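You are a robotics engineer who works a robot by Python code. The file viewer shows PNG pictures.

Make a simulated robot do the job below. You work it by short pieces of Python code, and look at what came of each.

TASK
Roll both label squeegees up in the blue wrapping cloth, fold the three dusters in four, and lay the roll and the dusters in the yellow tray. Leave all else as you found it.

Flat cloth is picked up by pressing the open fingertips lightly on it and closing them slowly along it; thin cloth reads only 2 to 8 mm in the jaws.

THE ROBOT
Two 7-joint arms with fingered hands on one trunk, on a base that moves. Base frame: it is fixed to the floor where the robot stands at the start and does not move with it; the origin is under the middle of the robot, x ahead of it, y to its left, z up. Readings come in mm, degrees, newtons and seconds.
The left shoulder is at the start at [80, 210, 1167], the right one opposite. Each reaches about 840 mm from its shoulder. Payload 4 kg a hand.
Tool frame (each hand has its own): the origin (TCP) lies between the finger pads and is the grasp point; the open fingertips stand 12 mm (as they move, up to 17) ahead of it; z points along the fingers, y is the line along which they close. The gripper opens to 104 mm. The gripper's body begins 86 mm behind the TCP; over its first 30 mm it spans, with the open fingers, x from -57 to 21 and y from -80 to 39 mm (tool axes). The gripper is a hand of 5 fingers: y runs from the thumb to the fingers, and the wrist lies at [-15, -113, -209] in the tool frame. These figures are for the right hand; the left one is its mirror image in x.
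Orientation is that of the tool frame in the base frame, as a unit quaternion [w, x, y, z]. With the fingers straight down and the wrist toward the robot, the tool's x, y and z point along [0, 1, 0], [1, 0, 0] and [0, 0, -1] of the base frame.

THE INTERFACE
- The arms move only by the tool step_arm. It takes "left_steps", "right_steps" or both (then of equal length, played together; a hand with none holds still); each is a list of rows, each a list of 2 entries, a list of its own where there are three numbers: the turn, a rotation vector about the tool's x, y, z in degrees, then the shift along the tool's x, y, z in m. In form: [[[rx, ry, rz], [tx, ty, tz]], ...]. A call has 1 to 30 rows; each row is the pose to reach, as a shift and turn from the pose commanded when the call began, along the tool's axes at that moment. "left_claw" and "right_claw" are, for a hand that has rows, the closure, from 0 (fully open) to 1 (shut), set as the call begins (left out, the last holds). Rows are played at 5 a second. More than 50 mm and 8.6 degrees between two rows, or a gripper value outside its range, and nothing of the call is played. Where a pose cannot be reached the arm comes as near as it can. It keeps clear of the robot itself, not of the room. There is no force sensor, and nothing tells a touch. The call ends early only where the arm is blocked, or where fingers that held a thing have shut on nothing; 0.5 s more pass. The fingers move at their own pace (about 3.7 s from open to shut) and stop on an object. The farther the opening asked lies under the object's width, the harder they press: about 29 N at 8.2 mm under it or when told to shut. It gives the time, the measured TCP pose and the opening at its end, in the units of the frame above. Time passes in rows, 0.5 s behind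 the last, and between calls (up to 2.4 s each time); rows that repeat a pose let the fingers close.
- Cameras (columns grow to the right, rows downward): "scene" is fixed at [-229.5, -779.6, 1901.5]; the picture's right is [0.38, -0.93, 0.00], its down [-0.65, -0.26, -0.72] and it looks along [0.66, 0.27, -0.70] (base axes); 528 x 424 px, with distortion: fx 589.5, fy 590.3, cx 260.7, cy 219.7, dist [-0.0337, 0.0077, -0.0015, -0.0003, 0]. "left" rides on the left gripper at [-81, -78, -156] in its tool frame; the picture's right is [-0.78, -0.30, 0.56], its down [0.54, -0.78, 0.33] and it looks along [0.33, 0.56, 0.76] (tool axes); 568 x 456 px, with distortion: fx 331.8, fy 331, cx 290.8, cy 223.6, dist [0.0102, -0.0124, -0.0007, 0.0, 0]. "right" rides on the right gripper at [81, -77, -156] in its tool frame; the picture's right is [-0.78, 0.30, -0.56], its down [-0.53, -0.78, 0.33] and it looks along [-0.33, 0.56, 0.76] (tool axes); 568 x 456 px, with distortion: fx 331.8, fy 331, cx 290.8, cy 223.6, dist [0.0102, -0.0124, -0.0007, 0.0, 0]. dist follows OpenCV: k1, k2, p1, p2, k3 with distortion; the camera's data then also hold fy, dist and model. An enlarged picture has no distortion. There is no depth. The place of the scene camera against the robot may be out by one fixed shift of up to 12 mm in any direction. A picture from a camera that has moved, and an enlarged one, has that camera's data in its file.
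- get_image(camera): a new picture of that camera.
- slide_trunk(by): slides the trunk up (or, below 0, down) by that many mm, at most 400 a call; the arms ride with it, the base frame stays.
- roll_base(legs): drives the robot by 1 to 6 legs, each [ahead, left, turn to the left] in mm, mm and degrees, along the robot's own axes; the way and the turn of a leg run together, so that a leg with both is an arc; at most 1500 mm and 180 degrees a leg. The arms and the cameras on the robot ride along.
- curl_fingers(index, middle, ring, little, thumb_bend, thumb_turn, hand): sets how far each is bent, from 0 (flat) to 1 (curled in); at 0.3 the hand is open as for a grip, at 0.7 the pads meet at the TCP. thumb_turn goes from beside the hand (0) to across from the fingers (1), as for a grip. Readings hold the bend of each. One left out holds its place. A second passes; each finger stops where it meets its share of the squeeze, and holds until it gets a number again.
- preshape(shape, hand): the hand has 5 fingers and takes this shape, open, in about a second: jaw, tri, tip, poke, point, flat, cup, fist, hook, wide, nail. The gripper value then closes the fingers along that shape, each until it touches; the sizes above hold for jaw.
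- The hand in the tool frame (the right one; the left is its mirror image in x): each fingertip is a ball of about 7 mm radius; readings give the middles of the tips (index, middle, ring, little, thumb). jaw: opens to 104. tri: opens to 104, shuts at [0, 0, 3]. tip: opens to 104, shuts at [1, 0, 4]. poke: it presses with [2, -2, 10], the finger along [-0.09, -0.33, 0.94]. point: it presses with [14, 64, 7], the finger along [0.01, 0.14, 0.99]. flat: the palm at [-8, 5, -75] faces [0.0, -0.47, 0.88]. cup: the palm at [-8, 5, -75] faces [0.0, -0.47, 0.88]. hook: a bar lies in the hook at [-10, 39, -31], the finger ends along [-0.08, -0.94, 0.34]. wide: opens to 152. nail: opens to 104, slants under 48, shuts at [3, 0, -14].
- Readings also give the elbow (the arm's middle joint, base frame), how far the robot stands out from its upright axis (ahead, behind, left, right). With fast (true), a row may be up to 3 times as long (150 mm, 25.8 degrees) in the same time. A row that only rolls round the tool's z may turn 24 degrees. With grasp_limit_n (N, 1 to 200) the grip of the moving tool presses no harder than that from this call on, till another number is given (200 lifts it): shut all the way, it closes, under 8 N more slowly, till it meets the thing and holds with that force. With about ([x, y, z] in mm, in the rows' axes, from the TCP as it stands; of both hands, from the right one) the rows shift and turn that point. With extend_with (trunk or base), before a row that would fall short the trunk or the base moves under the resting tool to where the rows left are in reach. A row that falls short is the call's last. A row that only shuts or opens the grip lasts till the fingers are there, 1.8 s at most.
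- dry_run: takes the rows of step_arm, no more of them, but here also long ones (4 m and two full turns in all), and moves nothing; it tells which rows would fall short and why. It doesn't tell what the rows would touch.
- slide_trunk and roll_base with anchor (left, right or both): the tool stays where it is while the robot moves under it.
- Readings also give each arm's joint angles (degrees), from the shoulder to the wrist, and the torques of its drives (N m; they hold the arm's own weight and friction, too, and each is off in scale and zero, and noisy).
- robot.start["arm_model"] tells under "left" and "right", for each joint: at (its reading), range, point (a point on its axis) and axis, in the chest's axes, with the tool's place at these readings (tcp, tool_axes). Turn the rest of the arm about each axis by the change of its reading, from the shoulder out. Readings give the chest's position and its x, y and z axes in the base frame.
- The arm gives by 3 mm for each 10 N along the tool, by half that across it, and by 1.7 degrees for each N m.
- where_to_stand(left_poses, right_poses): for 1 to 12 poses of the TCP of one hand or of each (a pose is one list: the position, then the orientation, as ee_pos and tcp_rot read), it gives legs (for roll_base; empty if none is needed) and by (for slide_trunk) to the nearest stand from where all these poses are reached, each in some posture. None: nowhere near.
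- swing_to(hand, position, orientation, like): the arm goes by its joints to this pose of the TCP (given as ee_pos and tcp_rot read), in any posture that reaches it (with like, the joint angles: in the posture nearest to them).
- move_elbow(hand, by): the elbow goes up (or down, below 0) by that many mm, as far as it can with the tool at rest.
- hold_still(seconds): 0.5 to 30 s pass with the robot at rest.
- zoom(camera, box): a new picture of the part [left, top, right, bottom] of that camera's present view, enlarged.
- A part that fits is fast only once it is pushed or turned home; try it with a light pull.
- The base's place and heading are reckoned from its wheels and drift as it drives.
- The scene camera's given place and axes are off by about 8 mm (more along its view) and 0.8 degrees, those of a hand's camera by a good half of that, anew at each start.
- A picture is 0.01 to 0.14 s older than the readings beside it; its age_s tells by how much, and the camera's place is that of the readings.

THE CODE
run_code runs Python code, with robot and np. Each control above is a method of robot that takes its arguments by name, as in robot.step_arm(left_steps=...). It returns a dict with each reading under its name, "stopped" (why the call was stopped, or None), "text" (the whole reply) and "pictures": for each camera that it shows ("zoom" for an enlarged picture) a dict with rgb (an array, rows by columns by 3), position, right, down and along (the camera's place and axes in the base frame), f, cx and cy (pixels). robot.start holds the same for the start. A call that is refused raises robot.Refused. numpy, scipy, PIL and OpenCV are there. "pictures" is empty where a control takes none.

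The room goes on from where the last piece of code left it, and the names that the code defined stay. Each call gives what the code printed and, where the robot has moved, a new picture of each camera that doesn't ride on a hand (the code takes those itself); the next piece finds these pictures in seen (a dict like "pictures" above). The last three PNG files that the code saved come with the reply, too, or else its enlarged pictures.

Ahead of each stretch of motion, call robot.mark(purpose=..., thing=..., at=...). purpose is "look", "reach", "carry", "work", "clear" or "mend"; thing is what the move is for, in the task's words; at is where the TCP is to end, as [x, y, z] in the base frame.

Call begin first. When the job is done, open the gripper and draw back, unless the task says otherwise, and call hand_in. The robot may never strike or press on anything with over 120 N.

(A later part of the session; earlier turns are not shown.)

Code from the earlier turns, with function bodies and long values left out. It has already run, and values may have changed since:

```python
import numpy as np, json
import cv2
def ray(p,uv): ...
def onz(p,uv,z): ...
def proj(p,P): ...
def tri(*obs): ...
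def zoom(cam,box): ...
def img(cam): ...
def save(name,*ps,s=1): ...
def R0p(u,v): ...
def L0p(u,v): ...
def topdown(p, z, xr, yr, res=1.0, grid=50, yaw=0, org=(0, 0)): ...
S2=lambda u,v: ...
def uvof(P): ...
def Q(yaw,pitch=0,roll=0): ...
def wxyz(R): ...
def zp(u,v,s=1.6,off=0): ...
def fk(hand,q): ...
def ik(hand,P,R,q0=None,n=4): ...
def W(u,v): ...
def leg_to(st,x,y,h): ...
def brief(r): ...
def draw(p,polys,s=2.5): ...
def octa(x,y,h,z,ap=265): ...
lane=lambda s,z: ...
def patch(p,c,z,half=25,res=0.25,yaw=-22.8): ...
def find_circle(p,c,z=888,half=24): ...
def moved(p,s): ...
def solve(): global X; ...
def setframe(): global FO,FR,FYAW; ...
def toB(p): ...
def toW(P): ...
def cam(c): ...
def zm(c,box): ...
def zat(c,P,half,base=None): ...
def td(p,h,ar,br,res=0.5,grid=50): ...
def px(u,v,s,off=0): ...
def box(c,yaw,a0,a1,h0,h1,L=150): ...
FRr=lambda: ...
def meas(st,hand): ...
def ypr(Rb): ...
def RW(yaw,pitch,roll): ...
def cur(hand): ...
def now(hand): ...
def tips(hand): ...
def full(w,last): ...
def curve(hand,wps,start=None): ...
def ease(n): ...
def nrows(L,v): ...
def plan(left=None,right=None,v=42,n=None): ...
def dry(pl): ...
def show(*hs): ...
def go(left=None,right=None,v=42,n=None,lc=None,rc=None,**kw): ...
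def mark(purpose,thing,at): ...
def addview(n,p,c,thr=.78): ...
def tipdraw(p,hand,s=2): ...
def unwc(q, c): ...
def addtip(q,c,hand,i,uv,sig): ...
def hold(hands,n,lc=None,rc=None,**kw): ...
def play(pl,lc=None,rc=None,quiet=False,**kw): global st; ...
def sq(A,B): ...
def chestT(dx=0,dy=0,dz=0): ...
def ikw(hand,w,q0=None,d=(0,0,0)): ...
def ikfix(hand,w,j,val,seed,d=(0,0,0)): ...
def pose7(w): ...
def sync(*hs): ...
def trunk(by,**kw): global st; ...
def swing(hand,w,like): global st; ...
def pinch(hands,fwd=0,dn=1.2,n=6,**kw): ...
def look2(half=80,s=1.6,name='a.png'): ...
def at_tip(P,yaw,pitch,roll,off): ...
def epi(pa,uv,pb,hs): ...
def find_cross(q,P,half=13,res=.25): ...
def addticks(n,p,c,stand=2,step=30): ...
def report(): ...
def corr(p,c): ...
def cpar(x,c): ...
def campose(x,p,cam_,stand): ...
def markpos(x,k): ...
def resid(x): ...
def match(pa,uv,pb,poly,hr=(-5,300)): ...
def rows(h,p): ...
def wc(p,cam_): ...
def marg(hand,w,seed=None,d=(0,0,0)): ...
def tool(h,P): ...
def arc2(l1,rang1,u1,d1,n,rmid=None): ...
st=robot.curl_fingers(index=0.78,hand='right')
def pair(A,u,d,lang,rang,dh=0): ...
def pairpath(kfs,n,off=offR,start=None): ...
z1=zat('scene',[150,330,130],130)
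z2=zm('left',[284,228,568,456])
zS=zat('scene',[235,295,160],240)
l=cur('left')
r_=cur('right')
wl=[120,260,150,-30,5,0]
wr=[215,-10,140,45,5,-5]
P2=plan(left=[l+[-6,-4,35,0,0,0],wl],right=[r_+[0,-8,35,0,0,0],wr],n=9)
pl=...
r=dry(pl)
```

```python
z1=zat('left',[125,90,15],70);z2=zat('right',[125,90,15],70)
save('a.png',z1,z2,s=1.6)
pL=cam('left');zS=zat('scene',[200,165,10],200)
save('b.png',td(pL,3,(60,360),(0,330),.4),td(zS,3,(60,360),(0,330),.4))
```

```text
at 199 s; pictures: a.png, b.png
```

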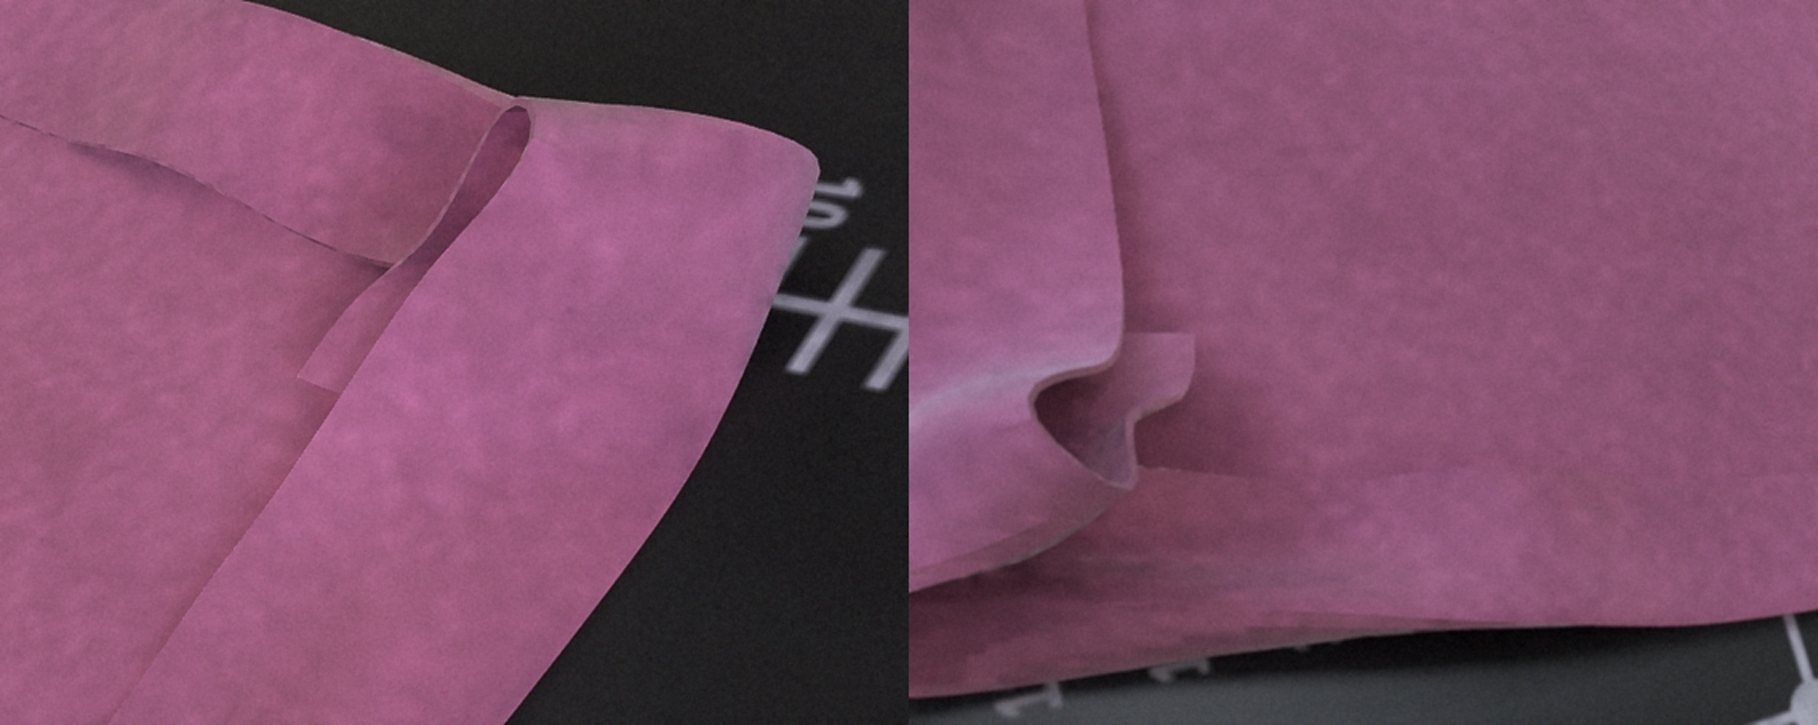

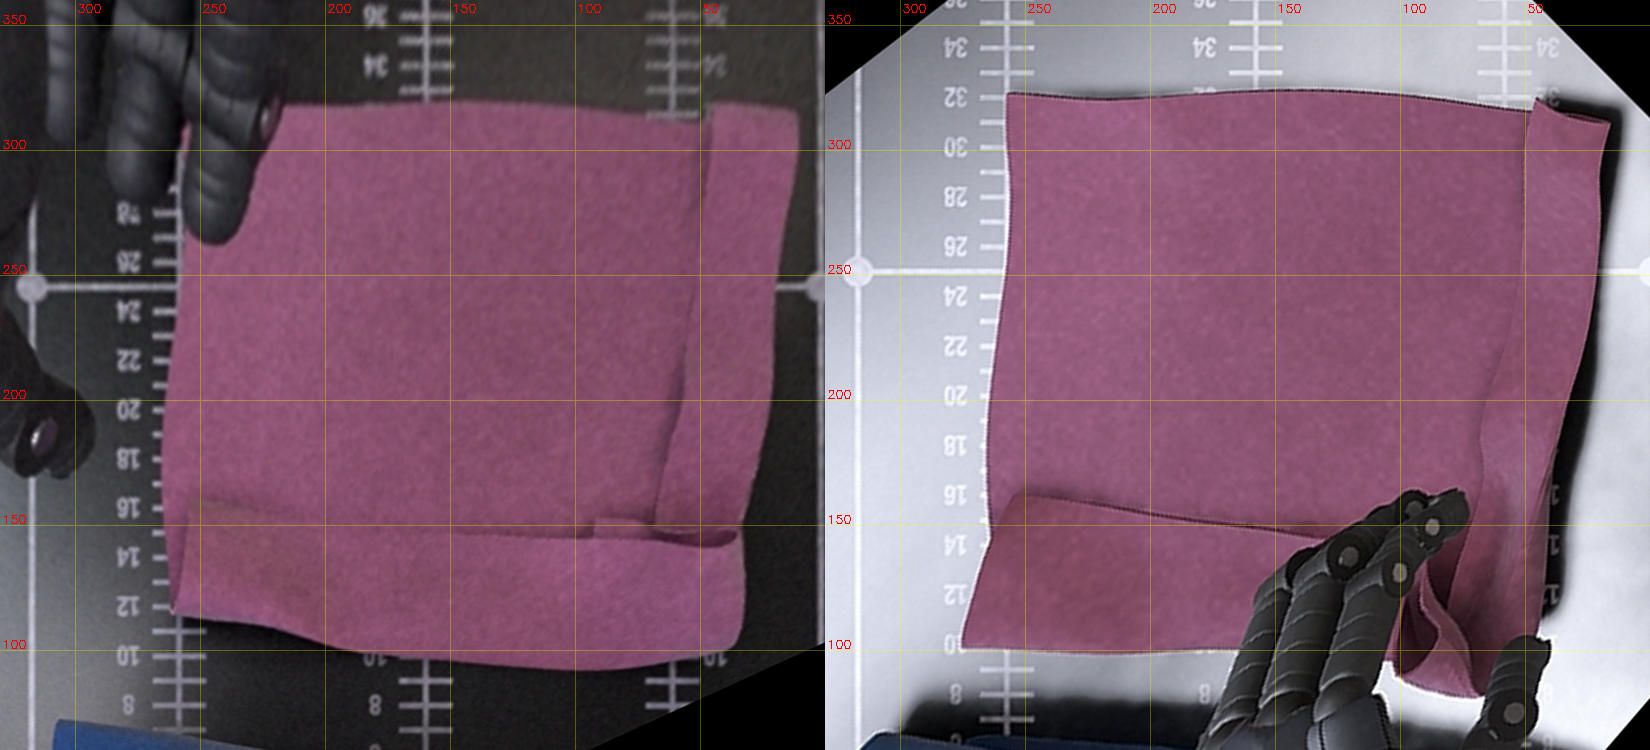

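```python
zBs=zat('scene',[312,35,5],50);zBr=zat('right',[312,35,5],45);zBl=zat('left',[312,35,5],45)
save('a.png',zBs,zBr,s=1.7);
zCs=zat('scene',[320,255,2],50);zCr=zat('right',[320,255,2],45)
save('b.png',zCs,zCr,s=1.7);save('c.png',zBl,s=1.7)
```

```text
at 199 s; pictures: a.png, b.png, c.png
```

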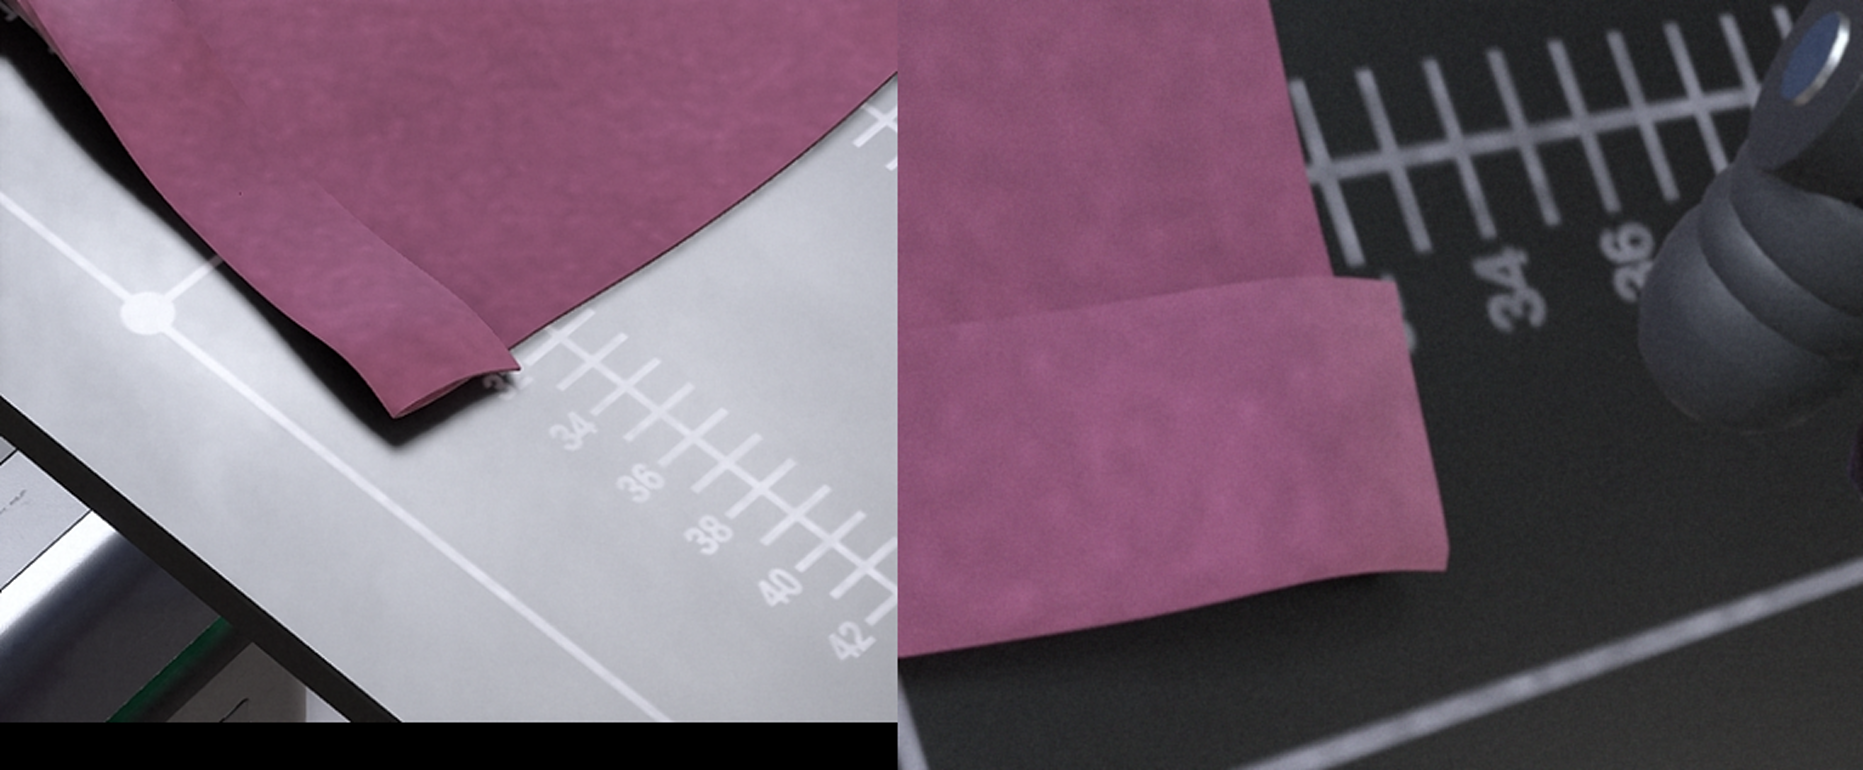

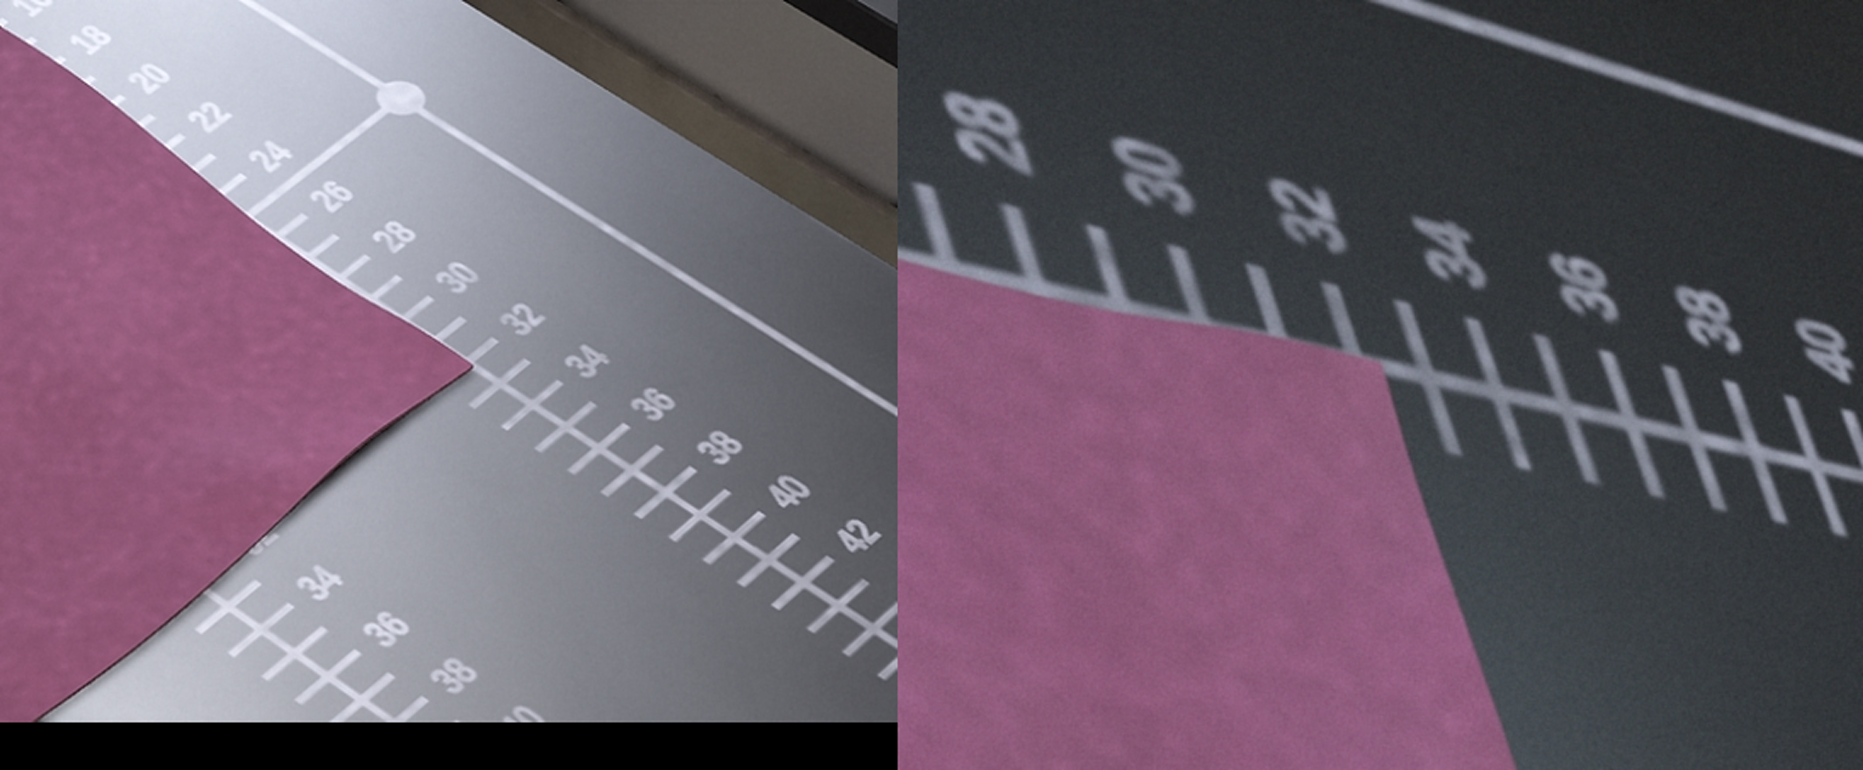

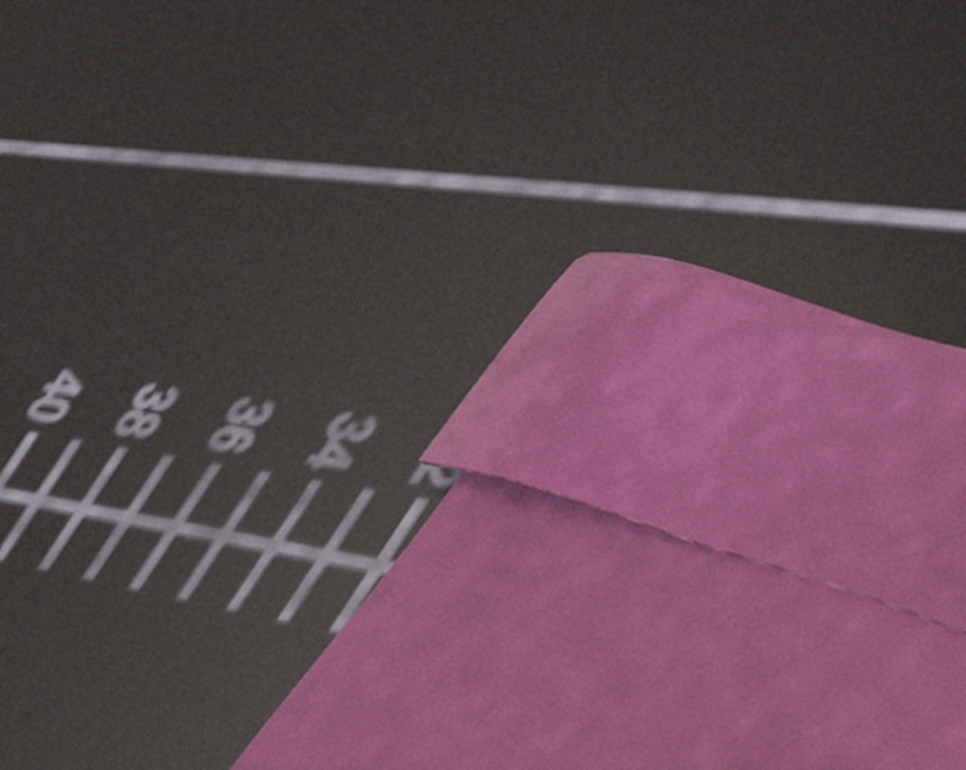

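```python
Ct,e=tri((zCs,px(472,367,1.7)),(zCr,px(1383,364,1.7,897.6)));print(Ct,e)
print(tri((zBs,px(520,369,1.7)),(zBr,px(1395,282,1.7,897.6)),(zBl,px(420,461,1.7))),tri((zBs,px(395,416,1.7)),(zBr,px(1447,560,1.7,897.6)),(zBl,px(583,256,1.7))))
wr=[273,242,10.3,0,0,0];wl=[140,445,185,0,0,-75]
print(marg('right',wr),marg('left',wl))
for w_ in ([180,190,400,0,35,0],[180,190,400,20,35,0]): print(marg('right',w_))
for w_ in ([180,230,145,0,0,-90],[180,230,145,30,0,-90],[180,230,145,-20,0,-90]): print(marg('left',w_))
pl=plan(left=[[125,370,185,-15,3,-35],wl],right=[[255,170,95,10,0,0],[273,240,35,0,0,0],wr],n=16)
r=dry(pl)
```

```text
[321.8 259.3   0.8] [0.5, 0.5]
(array([320.3,  45.8,   1.9]), [0.8, 0.9, 1.5]) (array([311.8,  15. ,   5.5]), [0.7, 0.8, 1.3])
(59, array([ -3.,  28., -34.,  61., -10., -56.,  45.]), array([-81.,  46., 231.])) (29, array([ 54.,   8., -24.,  83.,  81., -86.,  -8.]), array([-224.,  487.,  204.]))
(17, array([-24.,  26., -11., 130., -33., -91.,  18.]), array([-102.,   91.,  226.]))
(13, array([  2.,  25., -17., 134.,   5., -85.,   6.]), array([-97.,  40., 224.]))
(50, array([ 36.,   7., -52.,  67., 114., -46., -26.]), array([-220.,  491.,  205.]))
(58, array([ -0.,  -8., -25.,  78.,  -3.,  19.,  90.]), array([-290.,  467.,  209.]))
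(40, array([ 24.,  26., -52.,  49., 124., -63., -26.]), array([-131.,  533.,  229.]))
every row is in reach
left fingertips at the last pose, as now bent (base frame): [[979.0, -524.0, 1072.0], [983.0, -525.0, 1056.0], [990.0, -530.0, 1041.0], [1004.0, -537.0, 1029.0], [1001.0, -474.0, 1067.0]]
right fingertips at the last pose, as now bent (base frame): [[751.0, -577.0, 889.0], [735.0, -571.0, 889.0], [720.0, -565.0, 893.0], [705.0, -561.0, 905.0], [766.0, -524.0, 890.0]]
at 199 s; pictures: scene
```

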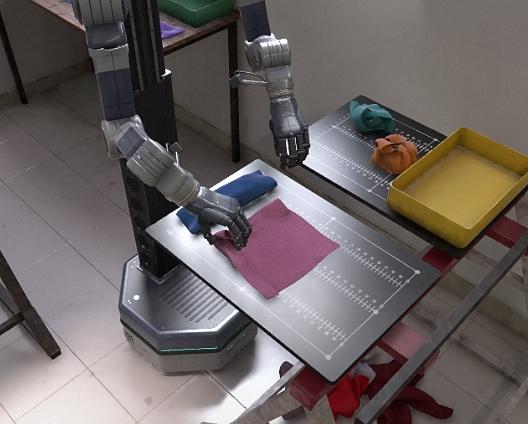

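```python
mark('mend','pink duster',wr)
play(pl,lc=.62,rc=.6)
pinch(['right'],fwd=-8,dn=1.3,n=9,grasp_limit_n=14)
z1=zat('right',now('right')[:3],70);z2=zat('left',now('right')[:3],90)
save('a.png',z1,z2,s=1.6)
```

```text
t=203.2 left now [140.4 444.8 185.1  -0.5   0.4 -75. ] err [ 0.4 -0.2  0.1] open 37.9
t=203.2 right now [273.  243.9  11.1   0.2  -0.2  -0.2] err [-0.   1.9  0.8] open 41.4
t=205.5 right now [264.8 243.9  11.8   0.2  -0.2  -0.2] err [-0.2  1.9  2.8] open 0.0
[0.41, 10.39, 0.9, 3.46, -0.14, 0.42, -0.14] [269.2 250.8   6.6 268.1 232.9   6.5 256.7 243.4   8.7]
at 205 s; pictures: scene, a.png
```

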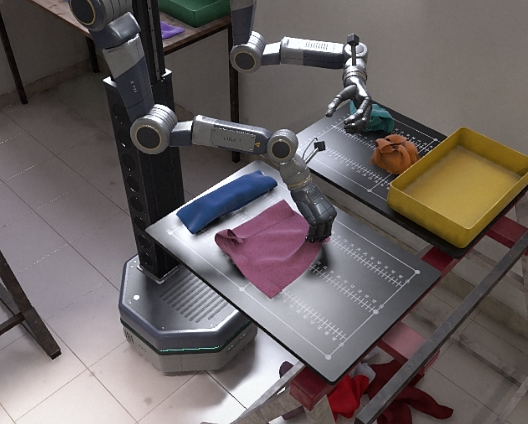

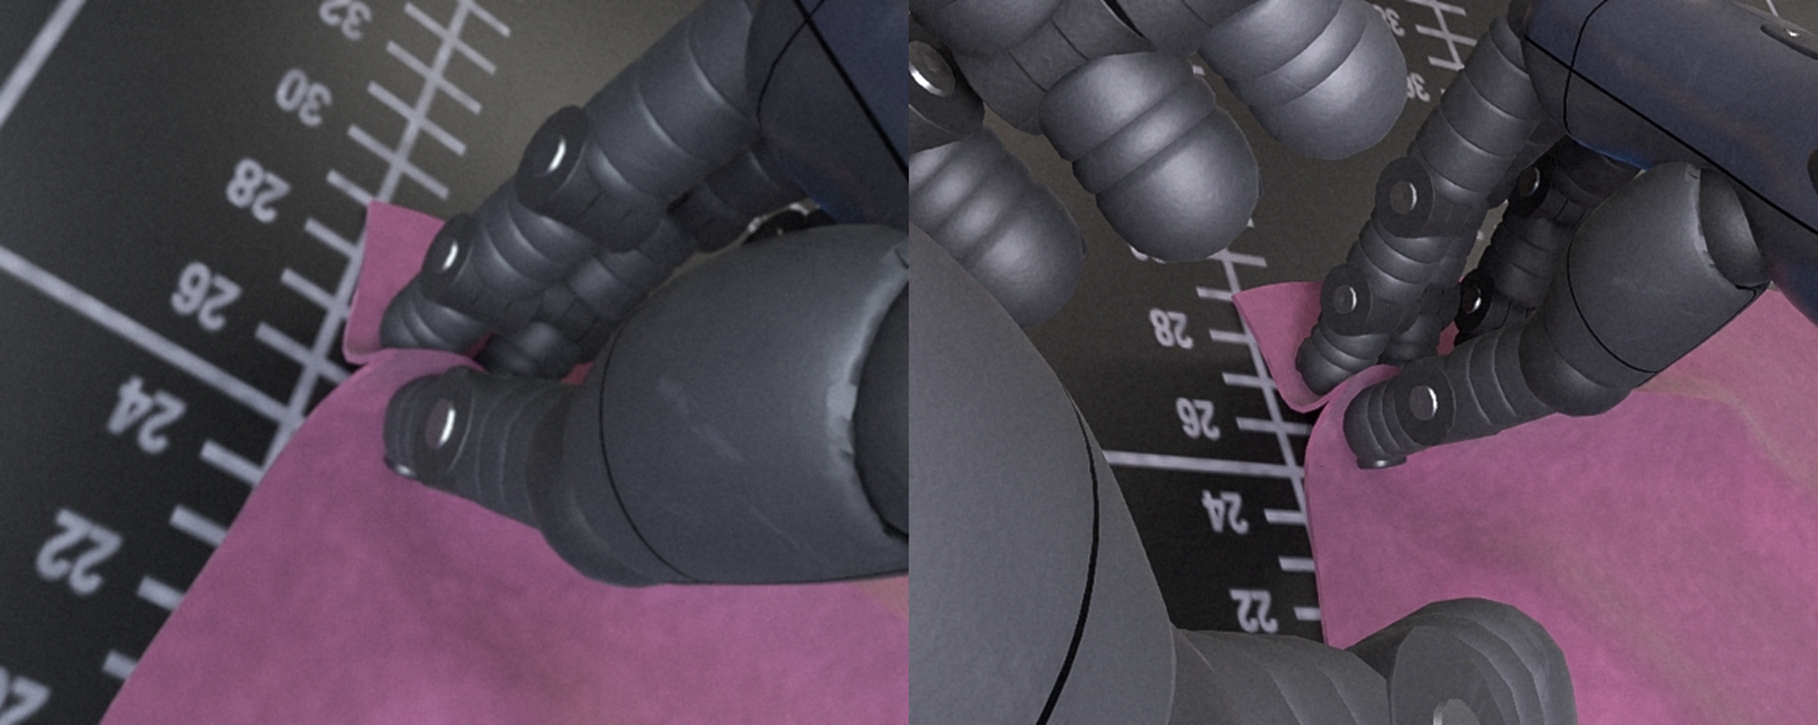

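```python
wr=[195,200,400,10,32,0]
pl=plan(right=[[262,240,70,0,3,0],[225,215,260,5,18,0],wr],v=36)
r=dry(pl)
if 'short' not in r['text']:
    mark('mend','pink duster',wr)
    play(pl)
```

```text
every row is in reach
right fingertips at the last pose, as now bent (base frame): [[751.0, -470.0, 1281.0], [734.0, -465.0, 1280.0], [718.0, -457.0, 1283.0], [704.0, -449.0, 1294.0], [746.0, -458.0, 1275.0]]
t=209.3 right now [195.4 200.2 400.2  10.2  31.8   0. ] err [0.4 0.2 0.2] open 0.0
at 209 s; pictures: scene
```

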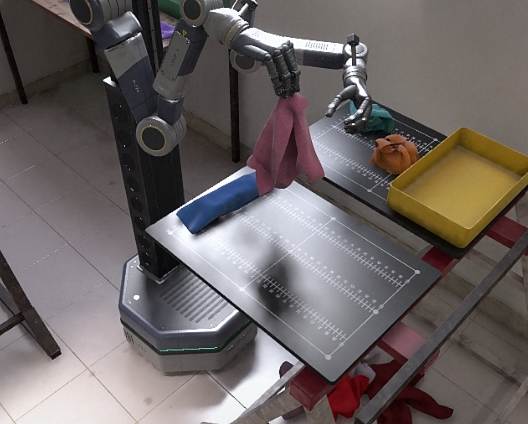

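```python
zs=zat('scene',[195,200,220],260);pL=cam('left');pR=cam('right')
save('a.png',zs,s=1.7);save('b.png',pL,pR,s=1.6)
```

```text
at 211 s; pictures: a.png, b.png
```

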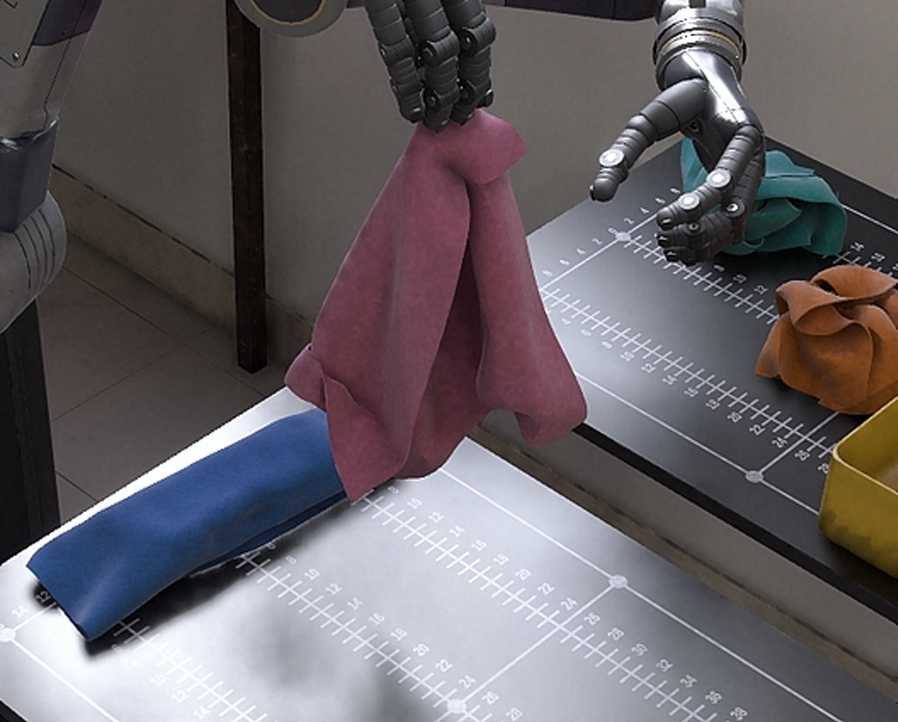

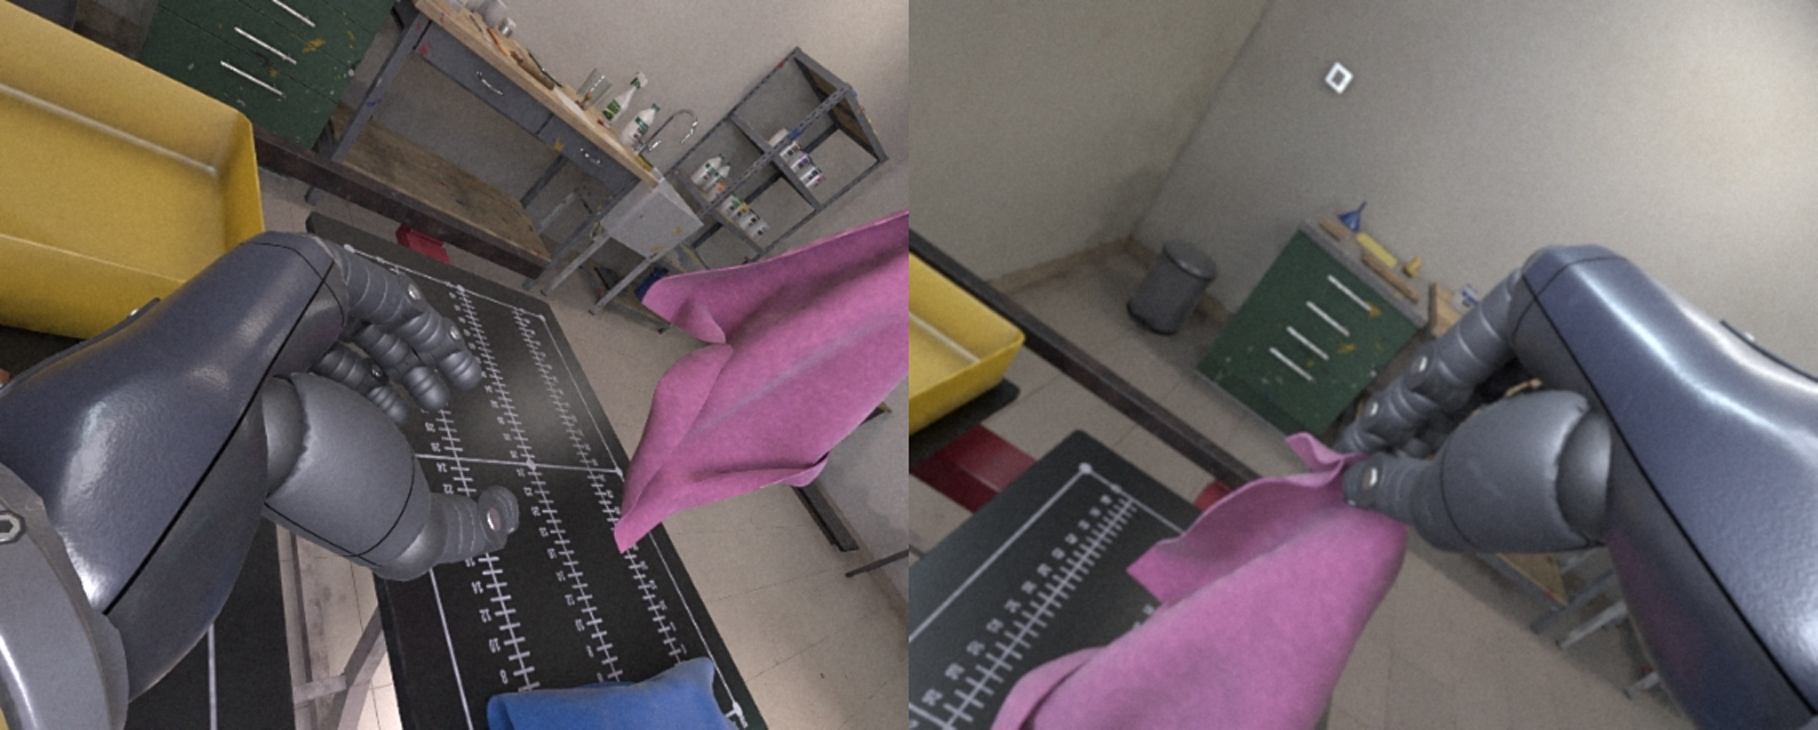

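```python
zs=zat('scene',[195,200,190],150);zl=zat('left',[195,205,180],170)
save('a.png',zs,zl,s=1.7)
zr=zm('right',[0,228,284,456]);save('b.png',zr,s=1.7)
```

```text
at 213 s; pictures: a.png, b.png
```

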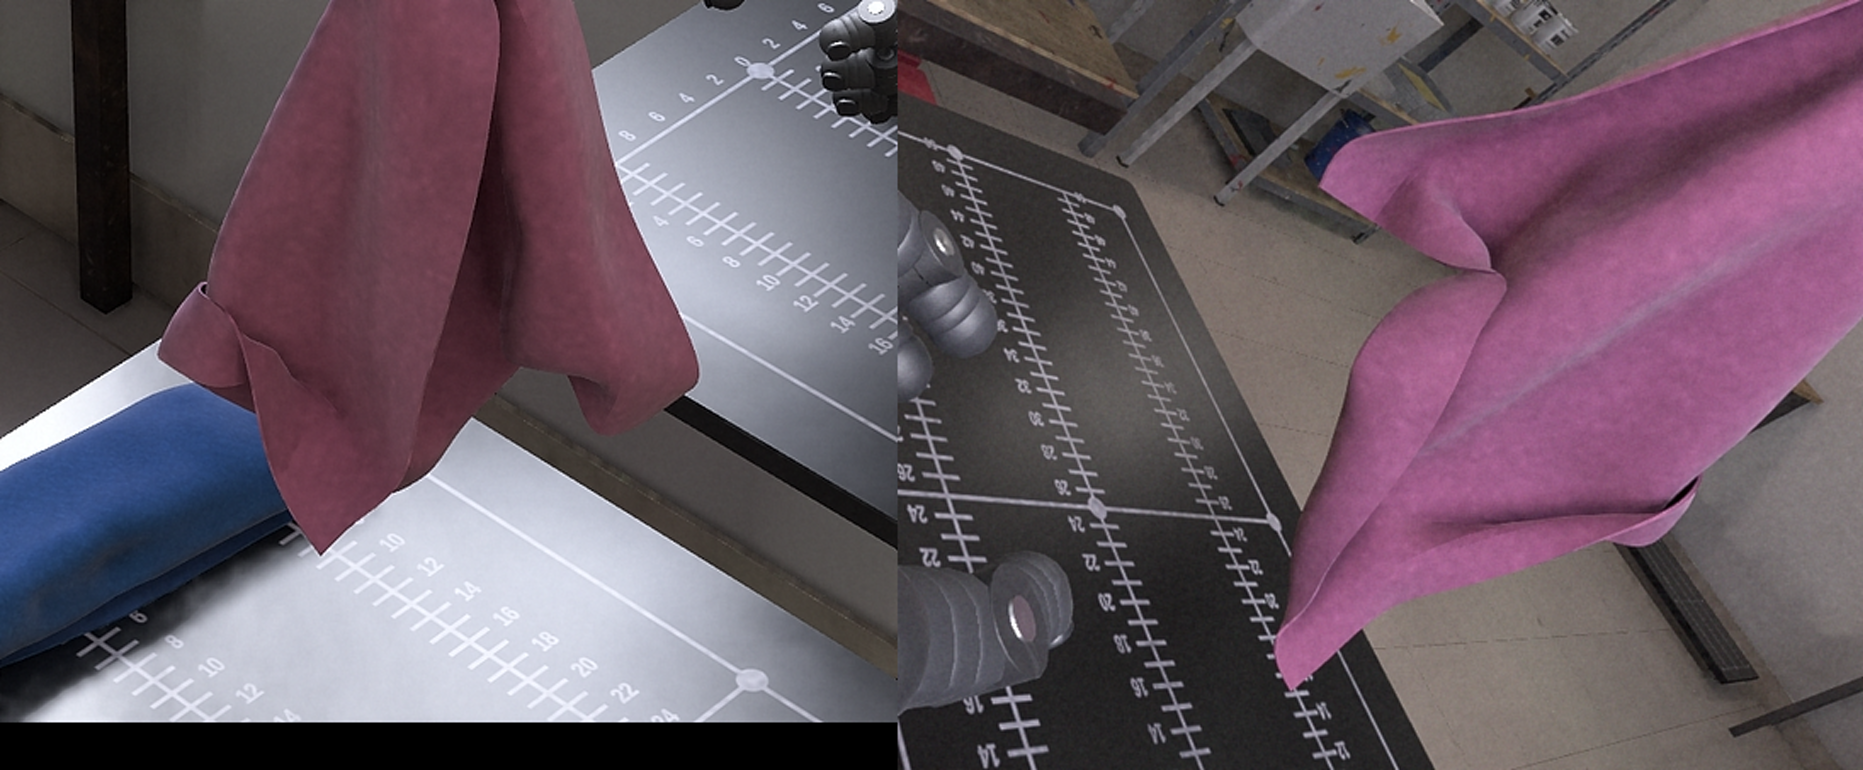

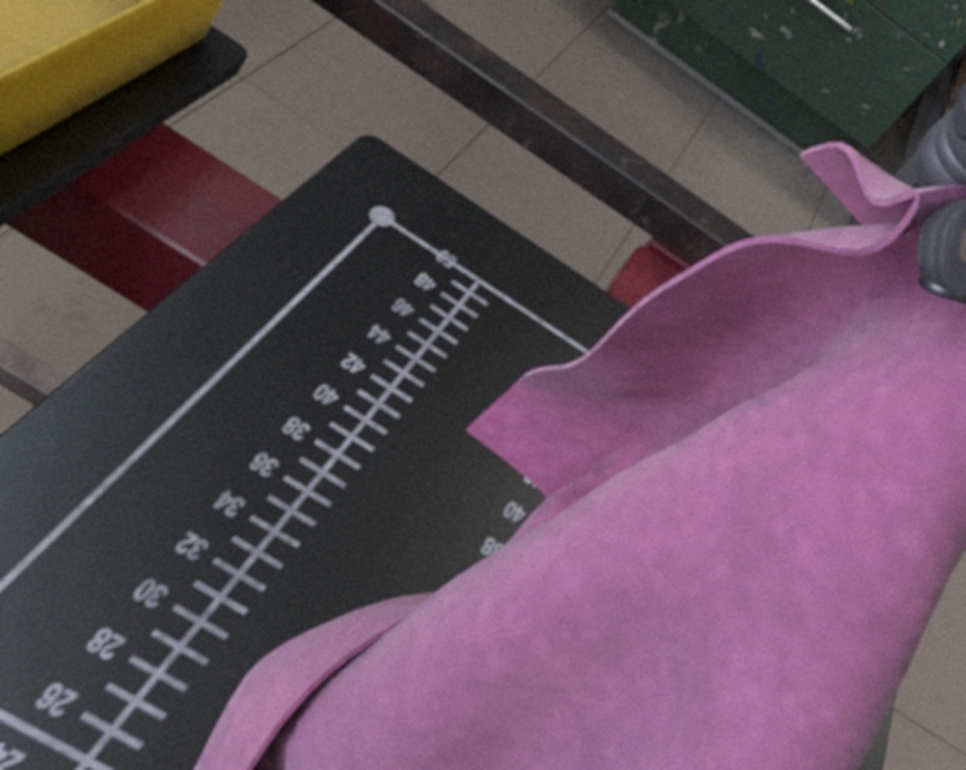

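```python
oD=[(zs,px(600,433,1.7)),(zl,px(1318,187,1.7,897.6)),(zr,px(468,431,1.7))]
Dt,e=tri(oD[1],oD[2]);print(Dt,e,[proj(zs,Dt)*1.7])
zs2=zat('scene',Dt,60);zl2=zat('left',Dt,60);zr2=zat('right',Dt,60)
def dots(p,Ps,s=1):
    im=np.ascontiguousarray(p['rgb'].copy())
    for P_ in Ps:
        u,v=proj(p,np.array(P_,float))[0];cv2.circle(im,(int(round(u)),int(round(v))),3,(0,255,0),1)
    return im
save('a.png',dots(zs2,[Dt]),s=1.7);save('b.png',dots(zl2,[Dt]),dots(zr2,[Dt]),s=1.6)
print(zl2['position'],zr2['position'])
```

```text
[265.2 234.8 199.6] [0.8, 0.8] [array([[679.8, 391.6]])]
[ 59.8 575.1 302.2] [ 40.9 251.2 487.4]
at 213 s; pictures: a.png, b.png
```

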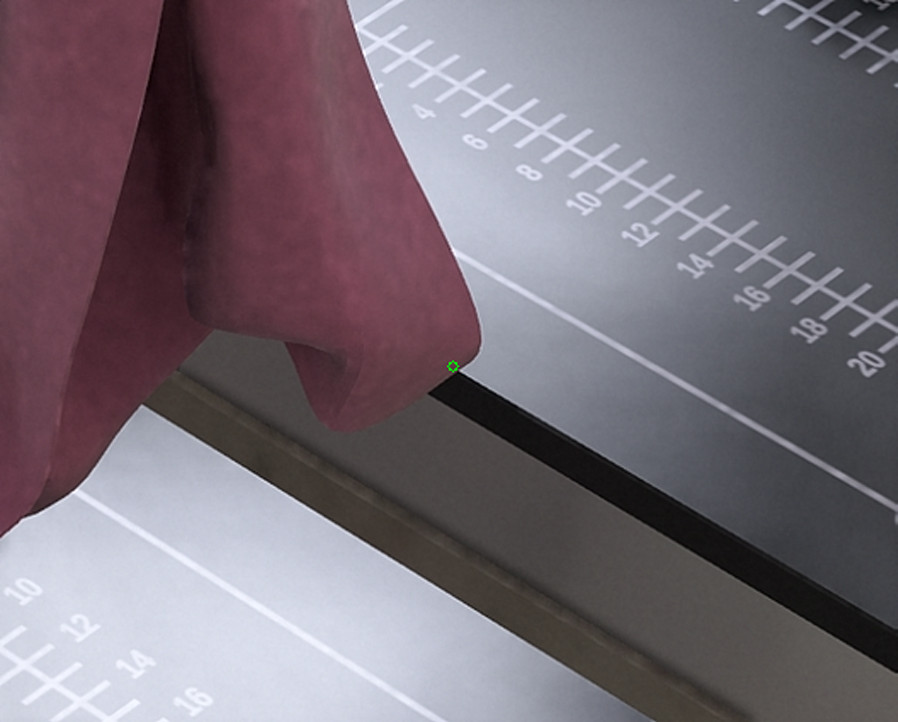

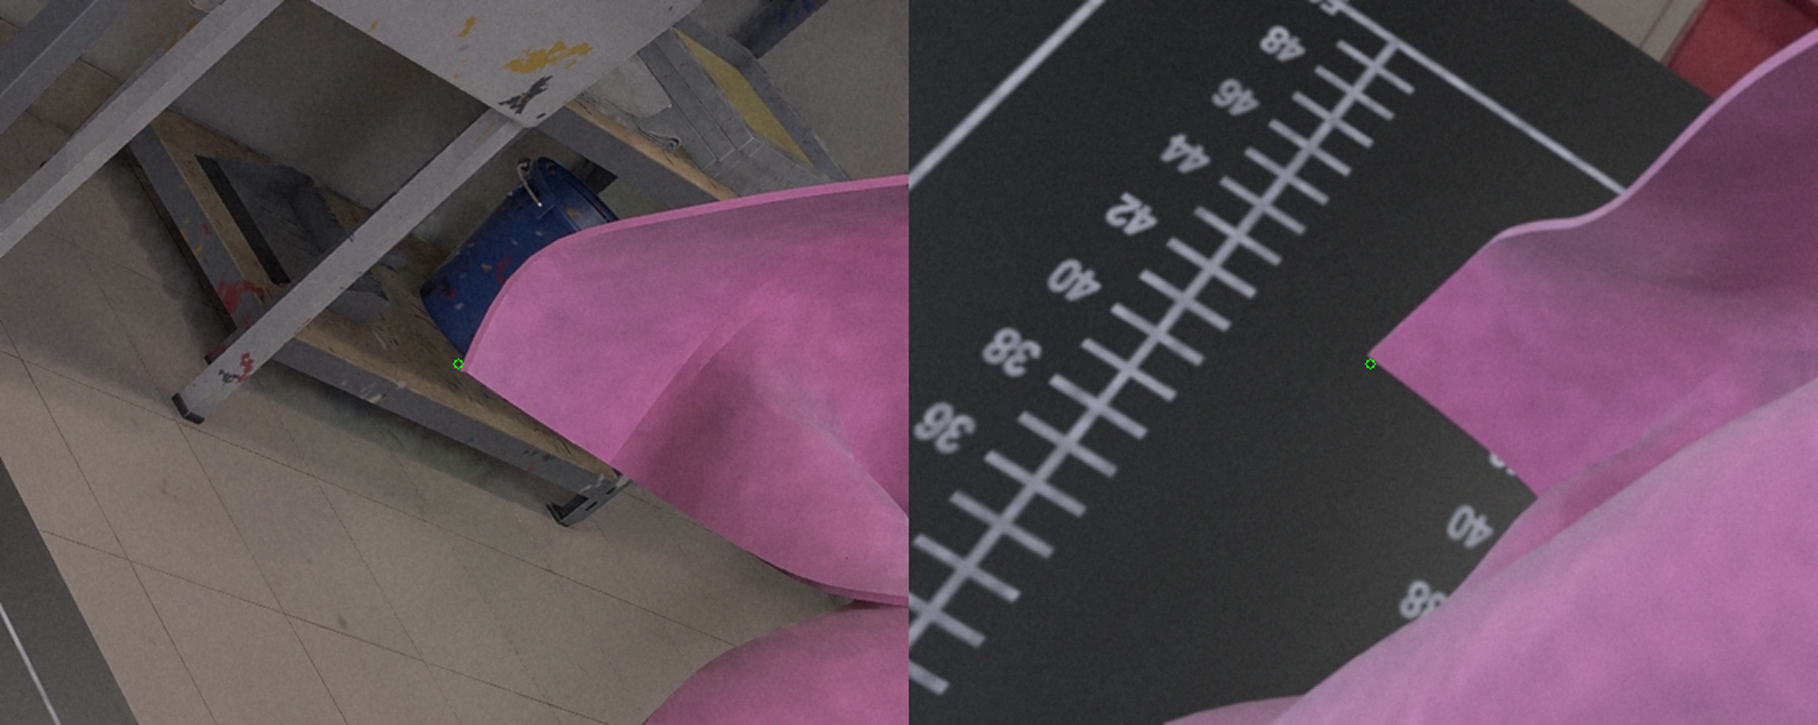

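```python
Dt,e=tri((zl2,px(462,371,1.6)),(zr2,px(1367,355,1.6,909)));print(Dt,e)
e1=[px(u,v,1.6,909) for u,v in[(1367,355),(1430,297),(1495,240),(1540,222),(1590,212),(1630,185)]]
e2=[px(u,v,1.6,909) for u,v in[(1367,355),(1450,420),(1537,495)]]
for uv in[(485,318),(508,280),(555,240)]: print('CD',match(zl2,px(*uv,1.6),zr2,e1,(150,300)))
for uv in[(530,413),(575,440),(610,460)]: print('DA',match(zl2,px(*uv,1.6),zr2,e2,(150,300)))
```

```text
[264.3 235.5 200.2] [0.9, 0.9]
CD (array([268.2, 234.4, 205.8]), np.float64(1.0))
CD (array([270.9, 233.7, 210.8]), np.float64(0.7))
CD (array([271.8, 232.4, 218.2]), np.float64(0.3))
DA (array([264.3, 214.1, 198. ]), np.float64(0.5))
DA (array([261.2, 205.9, 198.8]), np.float64(6.0))
DA (array([255.8, 205.3, 201. ]), np.float64(23.1))
at 213 s; pictures: none, as the robot has not moved
```

```python
rim=[px(u,v,1.7) for u,v in[(453,366),(400,410),(345,430),(325,422),(290,345),(250,250)]]
for uv in[(530,413),(612,462),(700,520),(790,570),(850,597),(905,603)]: print(match(zl2,px(*uv,1.6),zs2,rim,(150,300)))
Gp=Dt+15*np.array([0,-1,-.05])+9*np.array([.37,-.1,.93])
wl=at_tip(Gp,0,0,-92,[0,0,3]);print(wl,marg('left',list(wl)))
```

```text
(array([264.3, 214.1, 198. ]), np.float64(0.4))
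(array([257.9, 200.4, 199.8]), np.float64(0.3))
(array([239. , 208.5, 207.2]), np.float64(0.7))
(array([222.1, 216.6, 215. ]), np.float64(0.7))
(array([215.6, 214.3, 218.5]), np.float64(14.3))
(array([212.5, 210.3, 222.5]), np.float64(29.0))
[267.7 222.6 207.7   0.    0.  -92. ] (35, array([ 22.,  26., -50.,  60., 129., -38., -21.]), array([-127.,  528.,  229.]))
at 213 s; pictures: none, as the robot has not moved
```

```python
pl=plan(left=[[225,345,200,0,0,-86],wl+[-2,45,0,0,0,0],wl],v=30)
r=dry(pl)
if 'short' not in r['text']:
    mark('reach','pink duster',wl)
    play(pl,lc=.75)
    z1=zat('left',now('left')[:3],45);z2=zat('right',now('left')[:3],60)
    save('a.png',z1,z2,s=1.6);print(tips('left'))
```

```text
every row is in reach
left fingertips at the last pose, as now bent (base frame): [[726.0, -562.0, 1097.0], [726.0, -561.0, 1080.0], [729.0, -564.0, 1062.0], [739.0, -569.0, 1047.0], [747.0, -511.0, 1090.0]]
t=216.4 left now [ 267.6  222.8  207.5  177.4 -177.4  -88.3] err [-0.1  0.2 -0.2] open 25.4
[[287.4 218.8 213.9]
 [287.2 218.2 196.7]
 [288.4 222.2 179.4]
 [290.9 233.3 165.1]
 [247.1 220.3 206.9]]
at 217 s; pictures: scene, a.png
```

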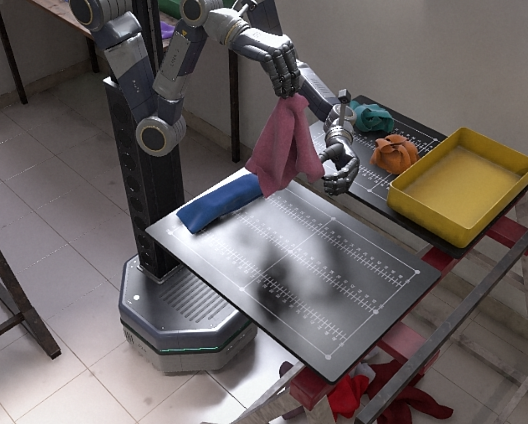

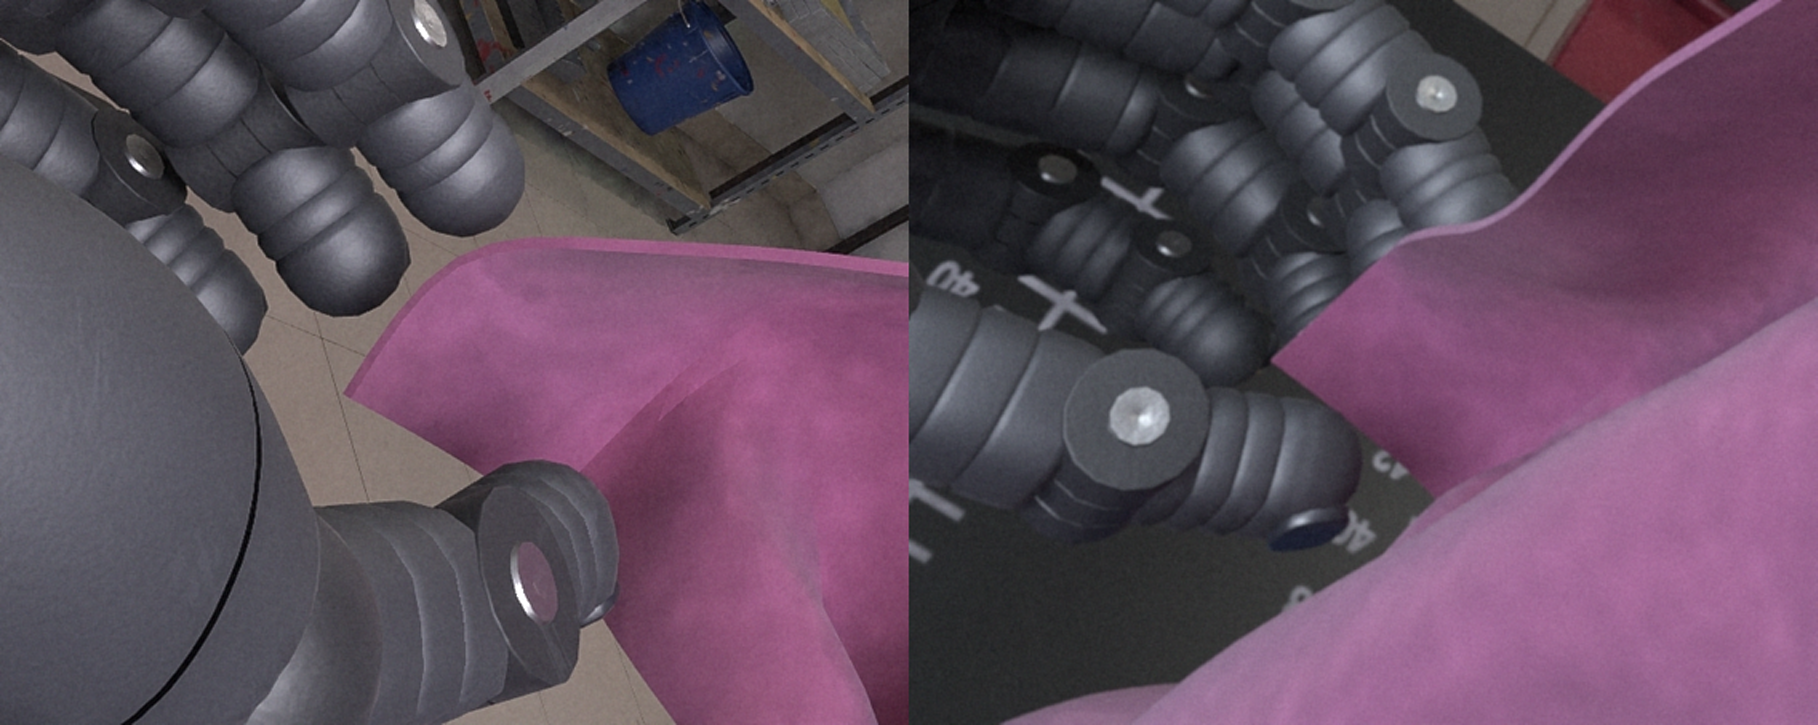

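```python
_ypr0=ypr
def ypr(R):
    y,p,r=_ypr0(R)
    if abs(p)>110:
        y=(y+360)%360-180;p=(p+360)%360-180;r=(180-r+180)%360-180
    return np.array([y,p,r])
print(cur('left'),np.degrees((RW(*cur('left')[3:]).inv()*RW(0,0,-92)).magnitude()))
def arc3(fix,w1,ang1,v1,d1,n):
    "hand fix goes straight to w1; the other swings round it to direction v1, distance d1"
    oth='left' if fix=='right' else 'right'
    f0=cur(fix);o0=cur(oth);v0=o0[:3]-f0[:3];d0=np.linalg.norm(v0);v0/=d0
    v1=np.array(v1,float)/np.linalg.norm(v1);om=np.arccos(v0@v1);F=[];O=[]
    for t in ease(n):
        f=f0+(np.array(w1)-f0)*t;v=(np.sin((1-t)*om)*v0+np.sin(t*om)*v1)/np.sin(om)
        F.append(f);O.append(np.r_[f[:3]+v*(d0+(d1-d0)*min(1,t*3)),o0[3:]+(np.array(ang1)-o0[3:])*t])
    return {fix:np.array(F),oth:np.array(O)}
pl=arc3('right',[195,150,385,25,30,0],[-25,25,0],[.03,1,0],192,16)
print(pl['left'][[3,7,11,15]],marg('left',list(pl['left'][-1])),marg('right',list(pl['right'][-1])))
r=dry(pl)
if 'short' not in r['text']:
    mark('work','pink duster',pl['left'][-1])
    hold(['left'],5,lc=1,grasp_limit_n=14)
    print(st['left_fingertips'])
    play(pl)
```

```text
[267.7 222.6 207.7   0.   -0.  -92. ] 6.264966157714216e-14
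[[260.9 267.4 227.3  -5.1   5.1 -73.4]
 [243.9 317.3 273.2 -12.5  12.5 -46. ]
 [220.  343.2 336.1 -19.9  19.9 -18.6]
 [200.8 341.9 385.  -25.   25.    0. ]] (27, array([ 30.,  47., -47., 120.,  32., -82.,  17.]), array([-64., 590., 287.])) (18, array([ 13.,  27., -12., 129.,  24., -88.,  -5.]), array([-87.,  19., 229.]))
every row is in reach
left fingertips at the last pose, as now bent (base frame): [[857.0, -529.0, 1272.0], [868.0, -542.0, 1272.0], [881.0, -553.0, 1276.0], [893.0, -562.0, 1288.0], [888.0, -508.0, 1256.0]]
right fingertips at the last pose, as now bent (base frame): [[705.0, -449.0, 1266.0], [689.0, -449.0, 1265.0], [671.0, -445.0, 1268.0], [656.0, -442.0, 1279.0], [698.0, -439.0, 1260.0]]
t=219.2 left now [267.5 222.9 207.8  -2.6   2.6 -91.7] err [-0.1  0.3  0.1] open 0.0
[[-6.0, 3.1, 4.6], [10.8, 0.4, 4.6], [27.4, 0.9, 0.5], [43.3, 2.3, -12.0], [1.2, -8.9, 3.9]]
t=222.9 right now [195.6 150.7 385.1  25.1  30.1   0.1] err [0.6 0.7 0.1] open 0.0
t=222.9 left now [200.2 341.9 385.6 -24.8  25.    0.1] err [-0.5 -0.   0.6] open 0.0
at 223 s; pictures: scene
```

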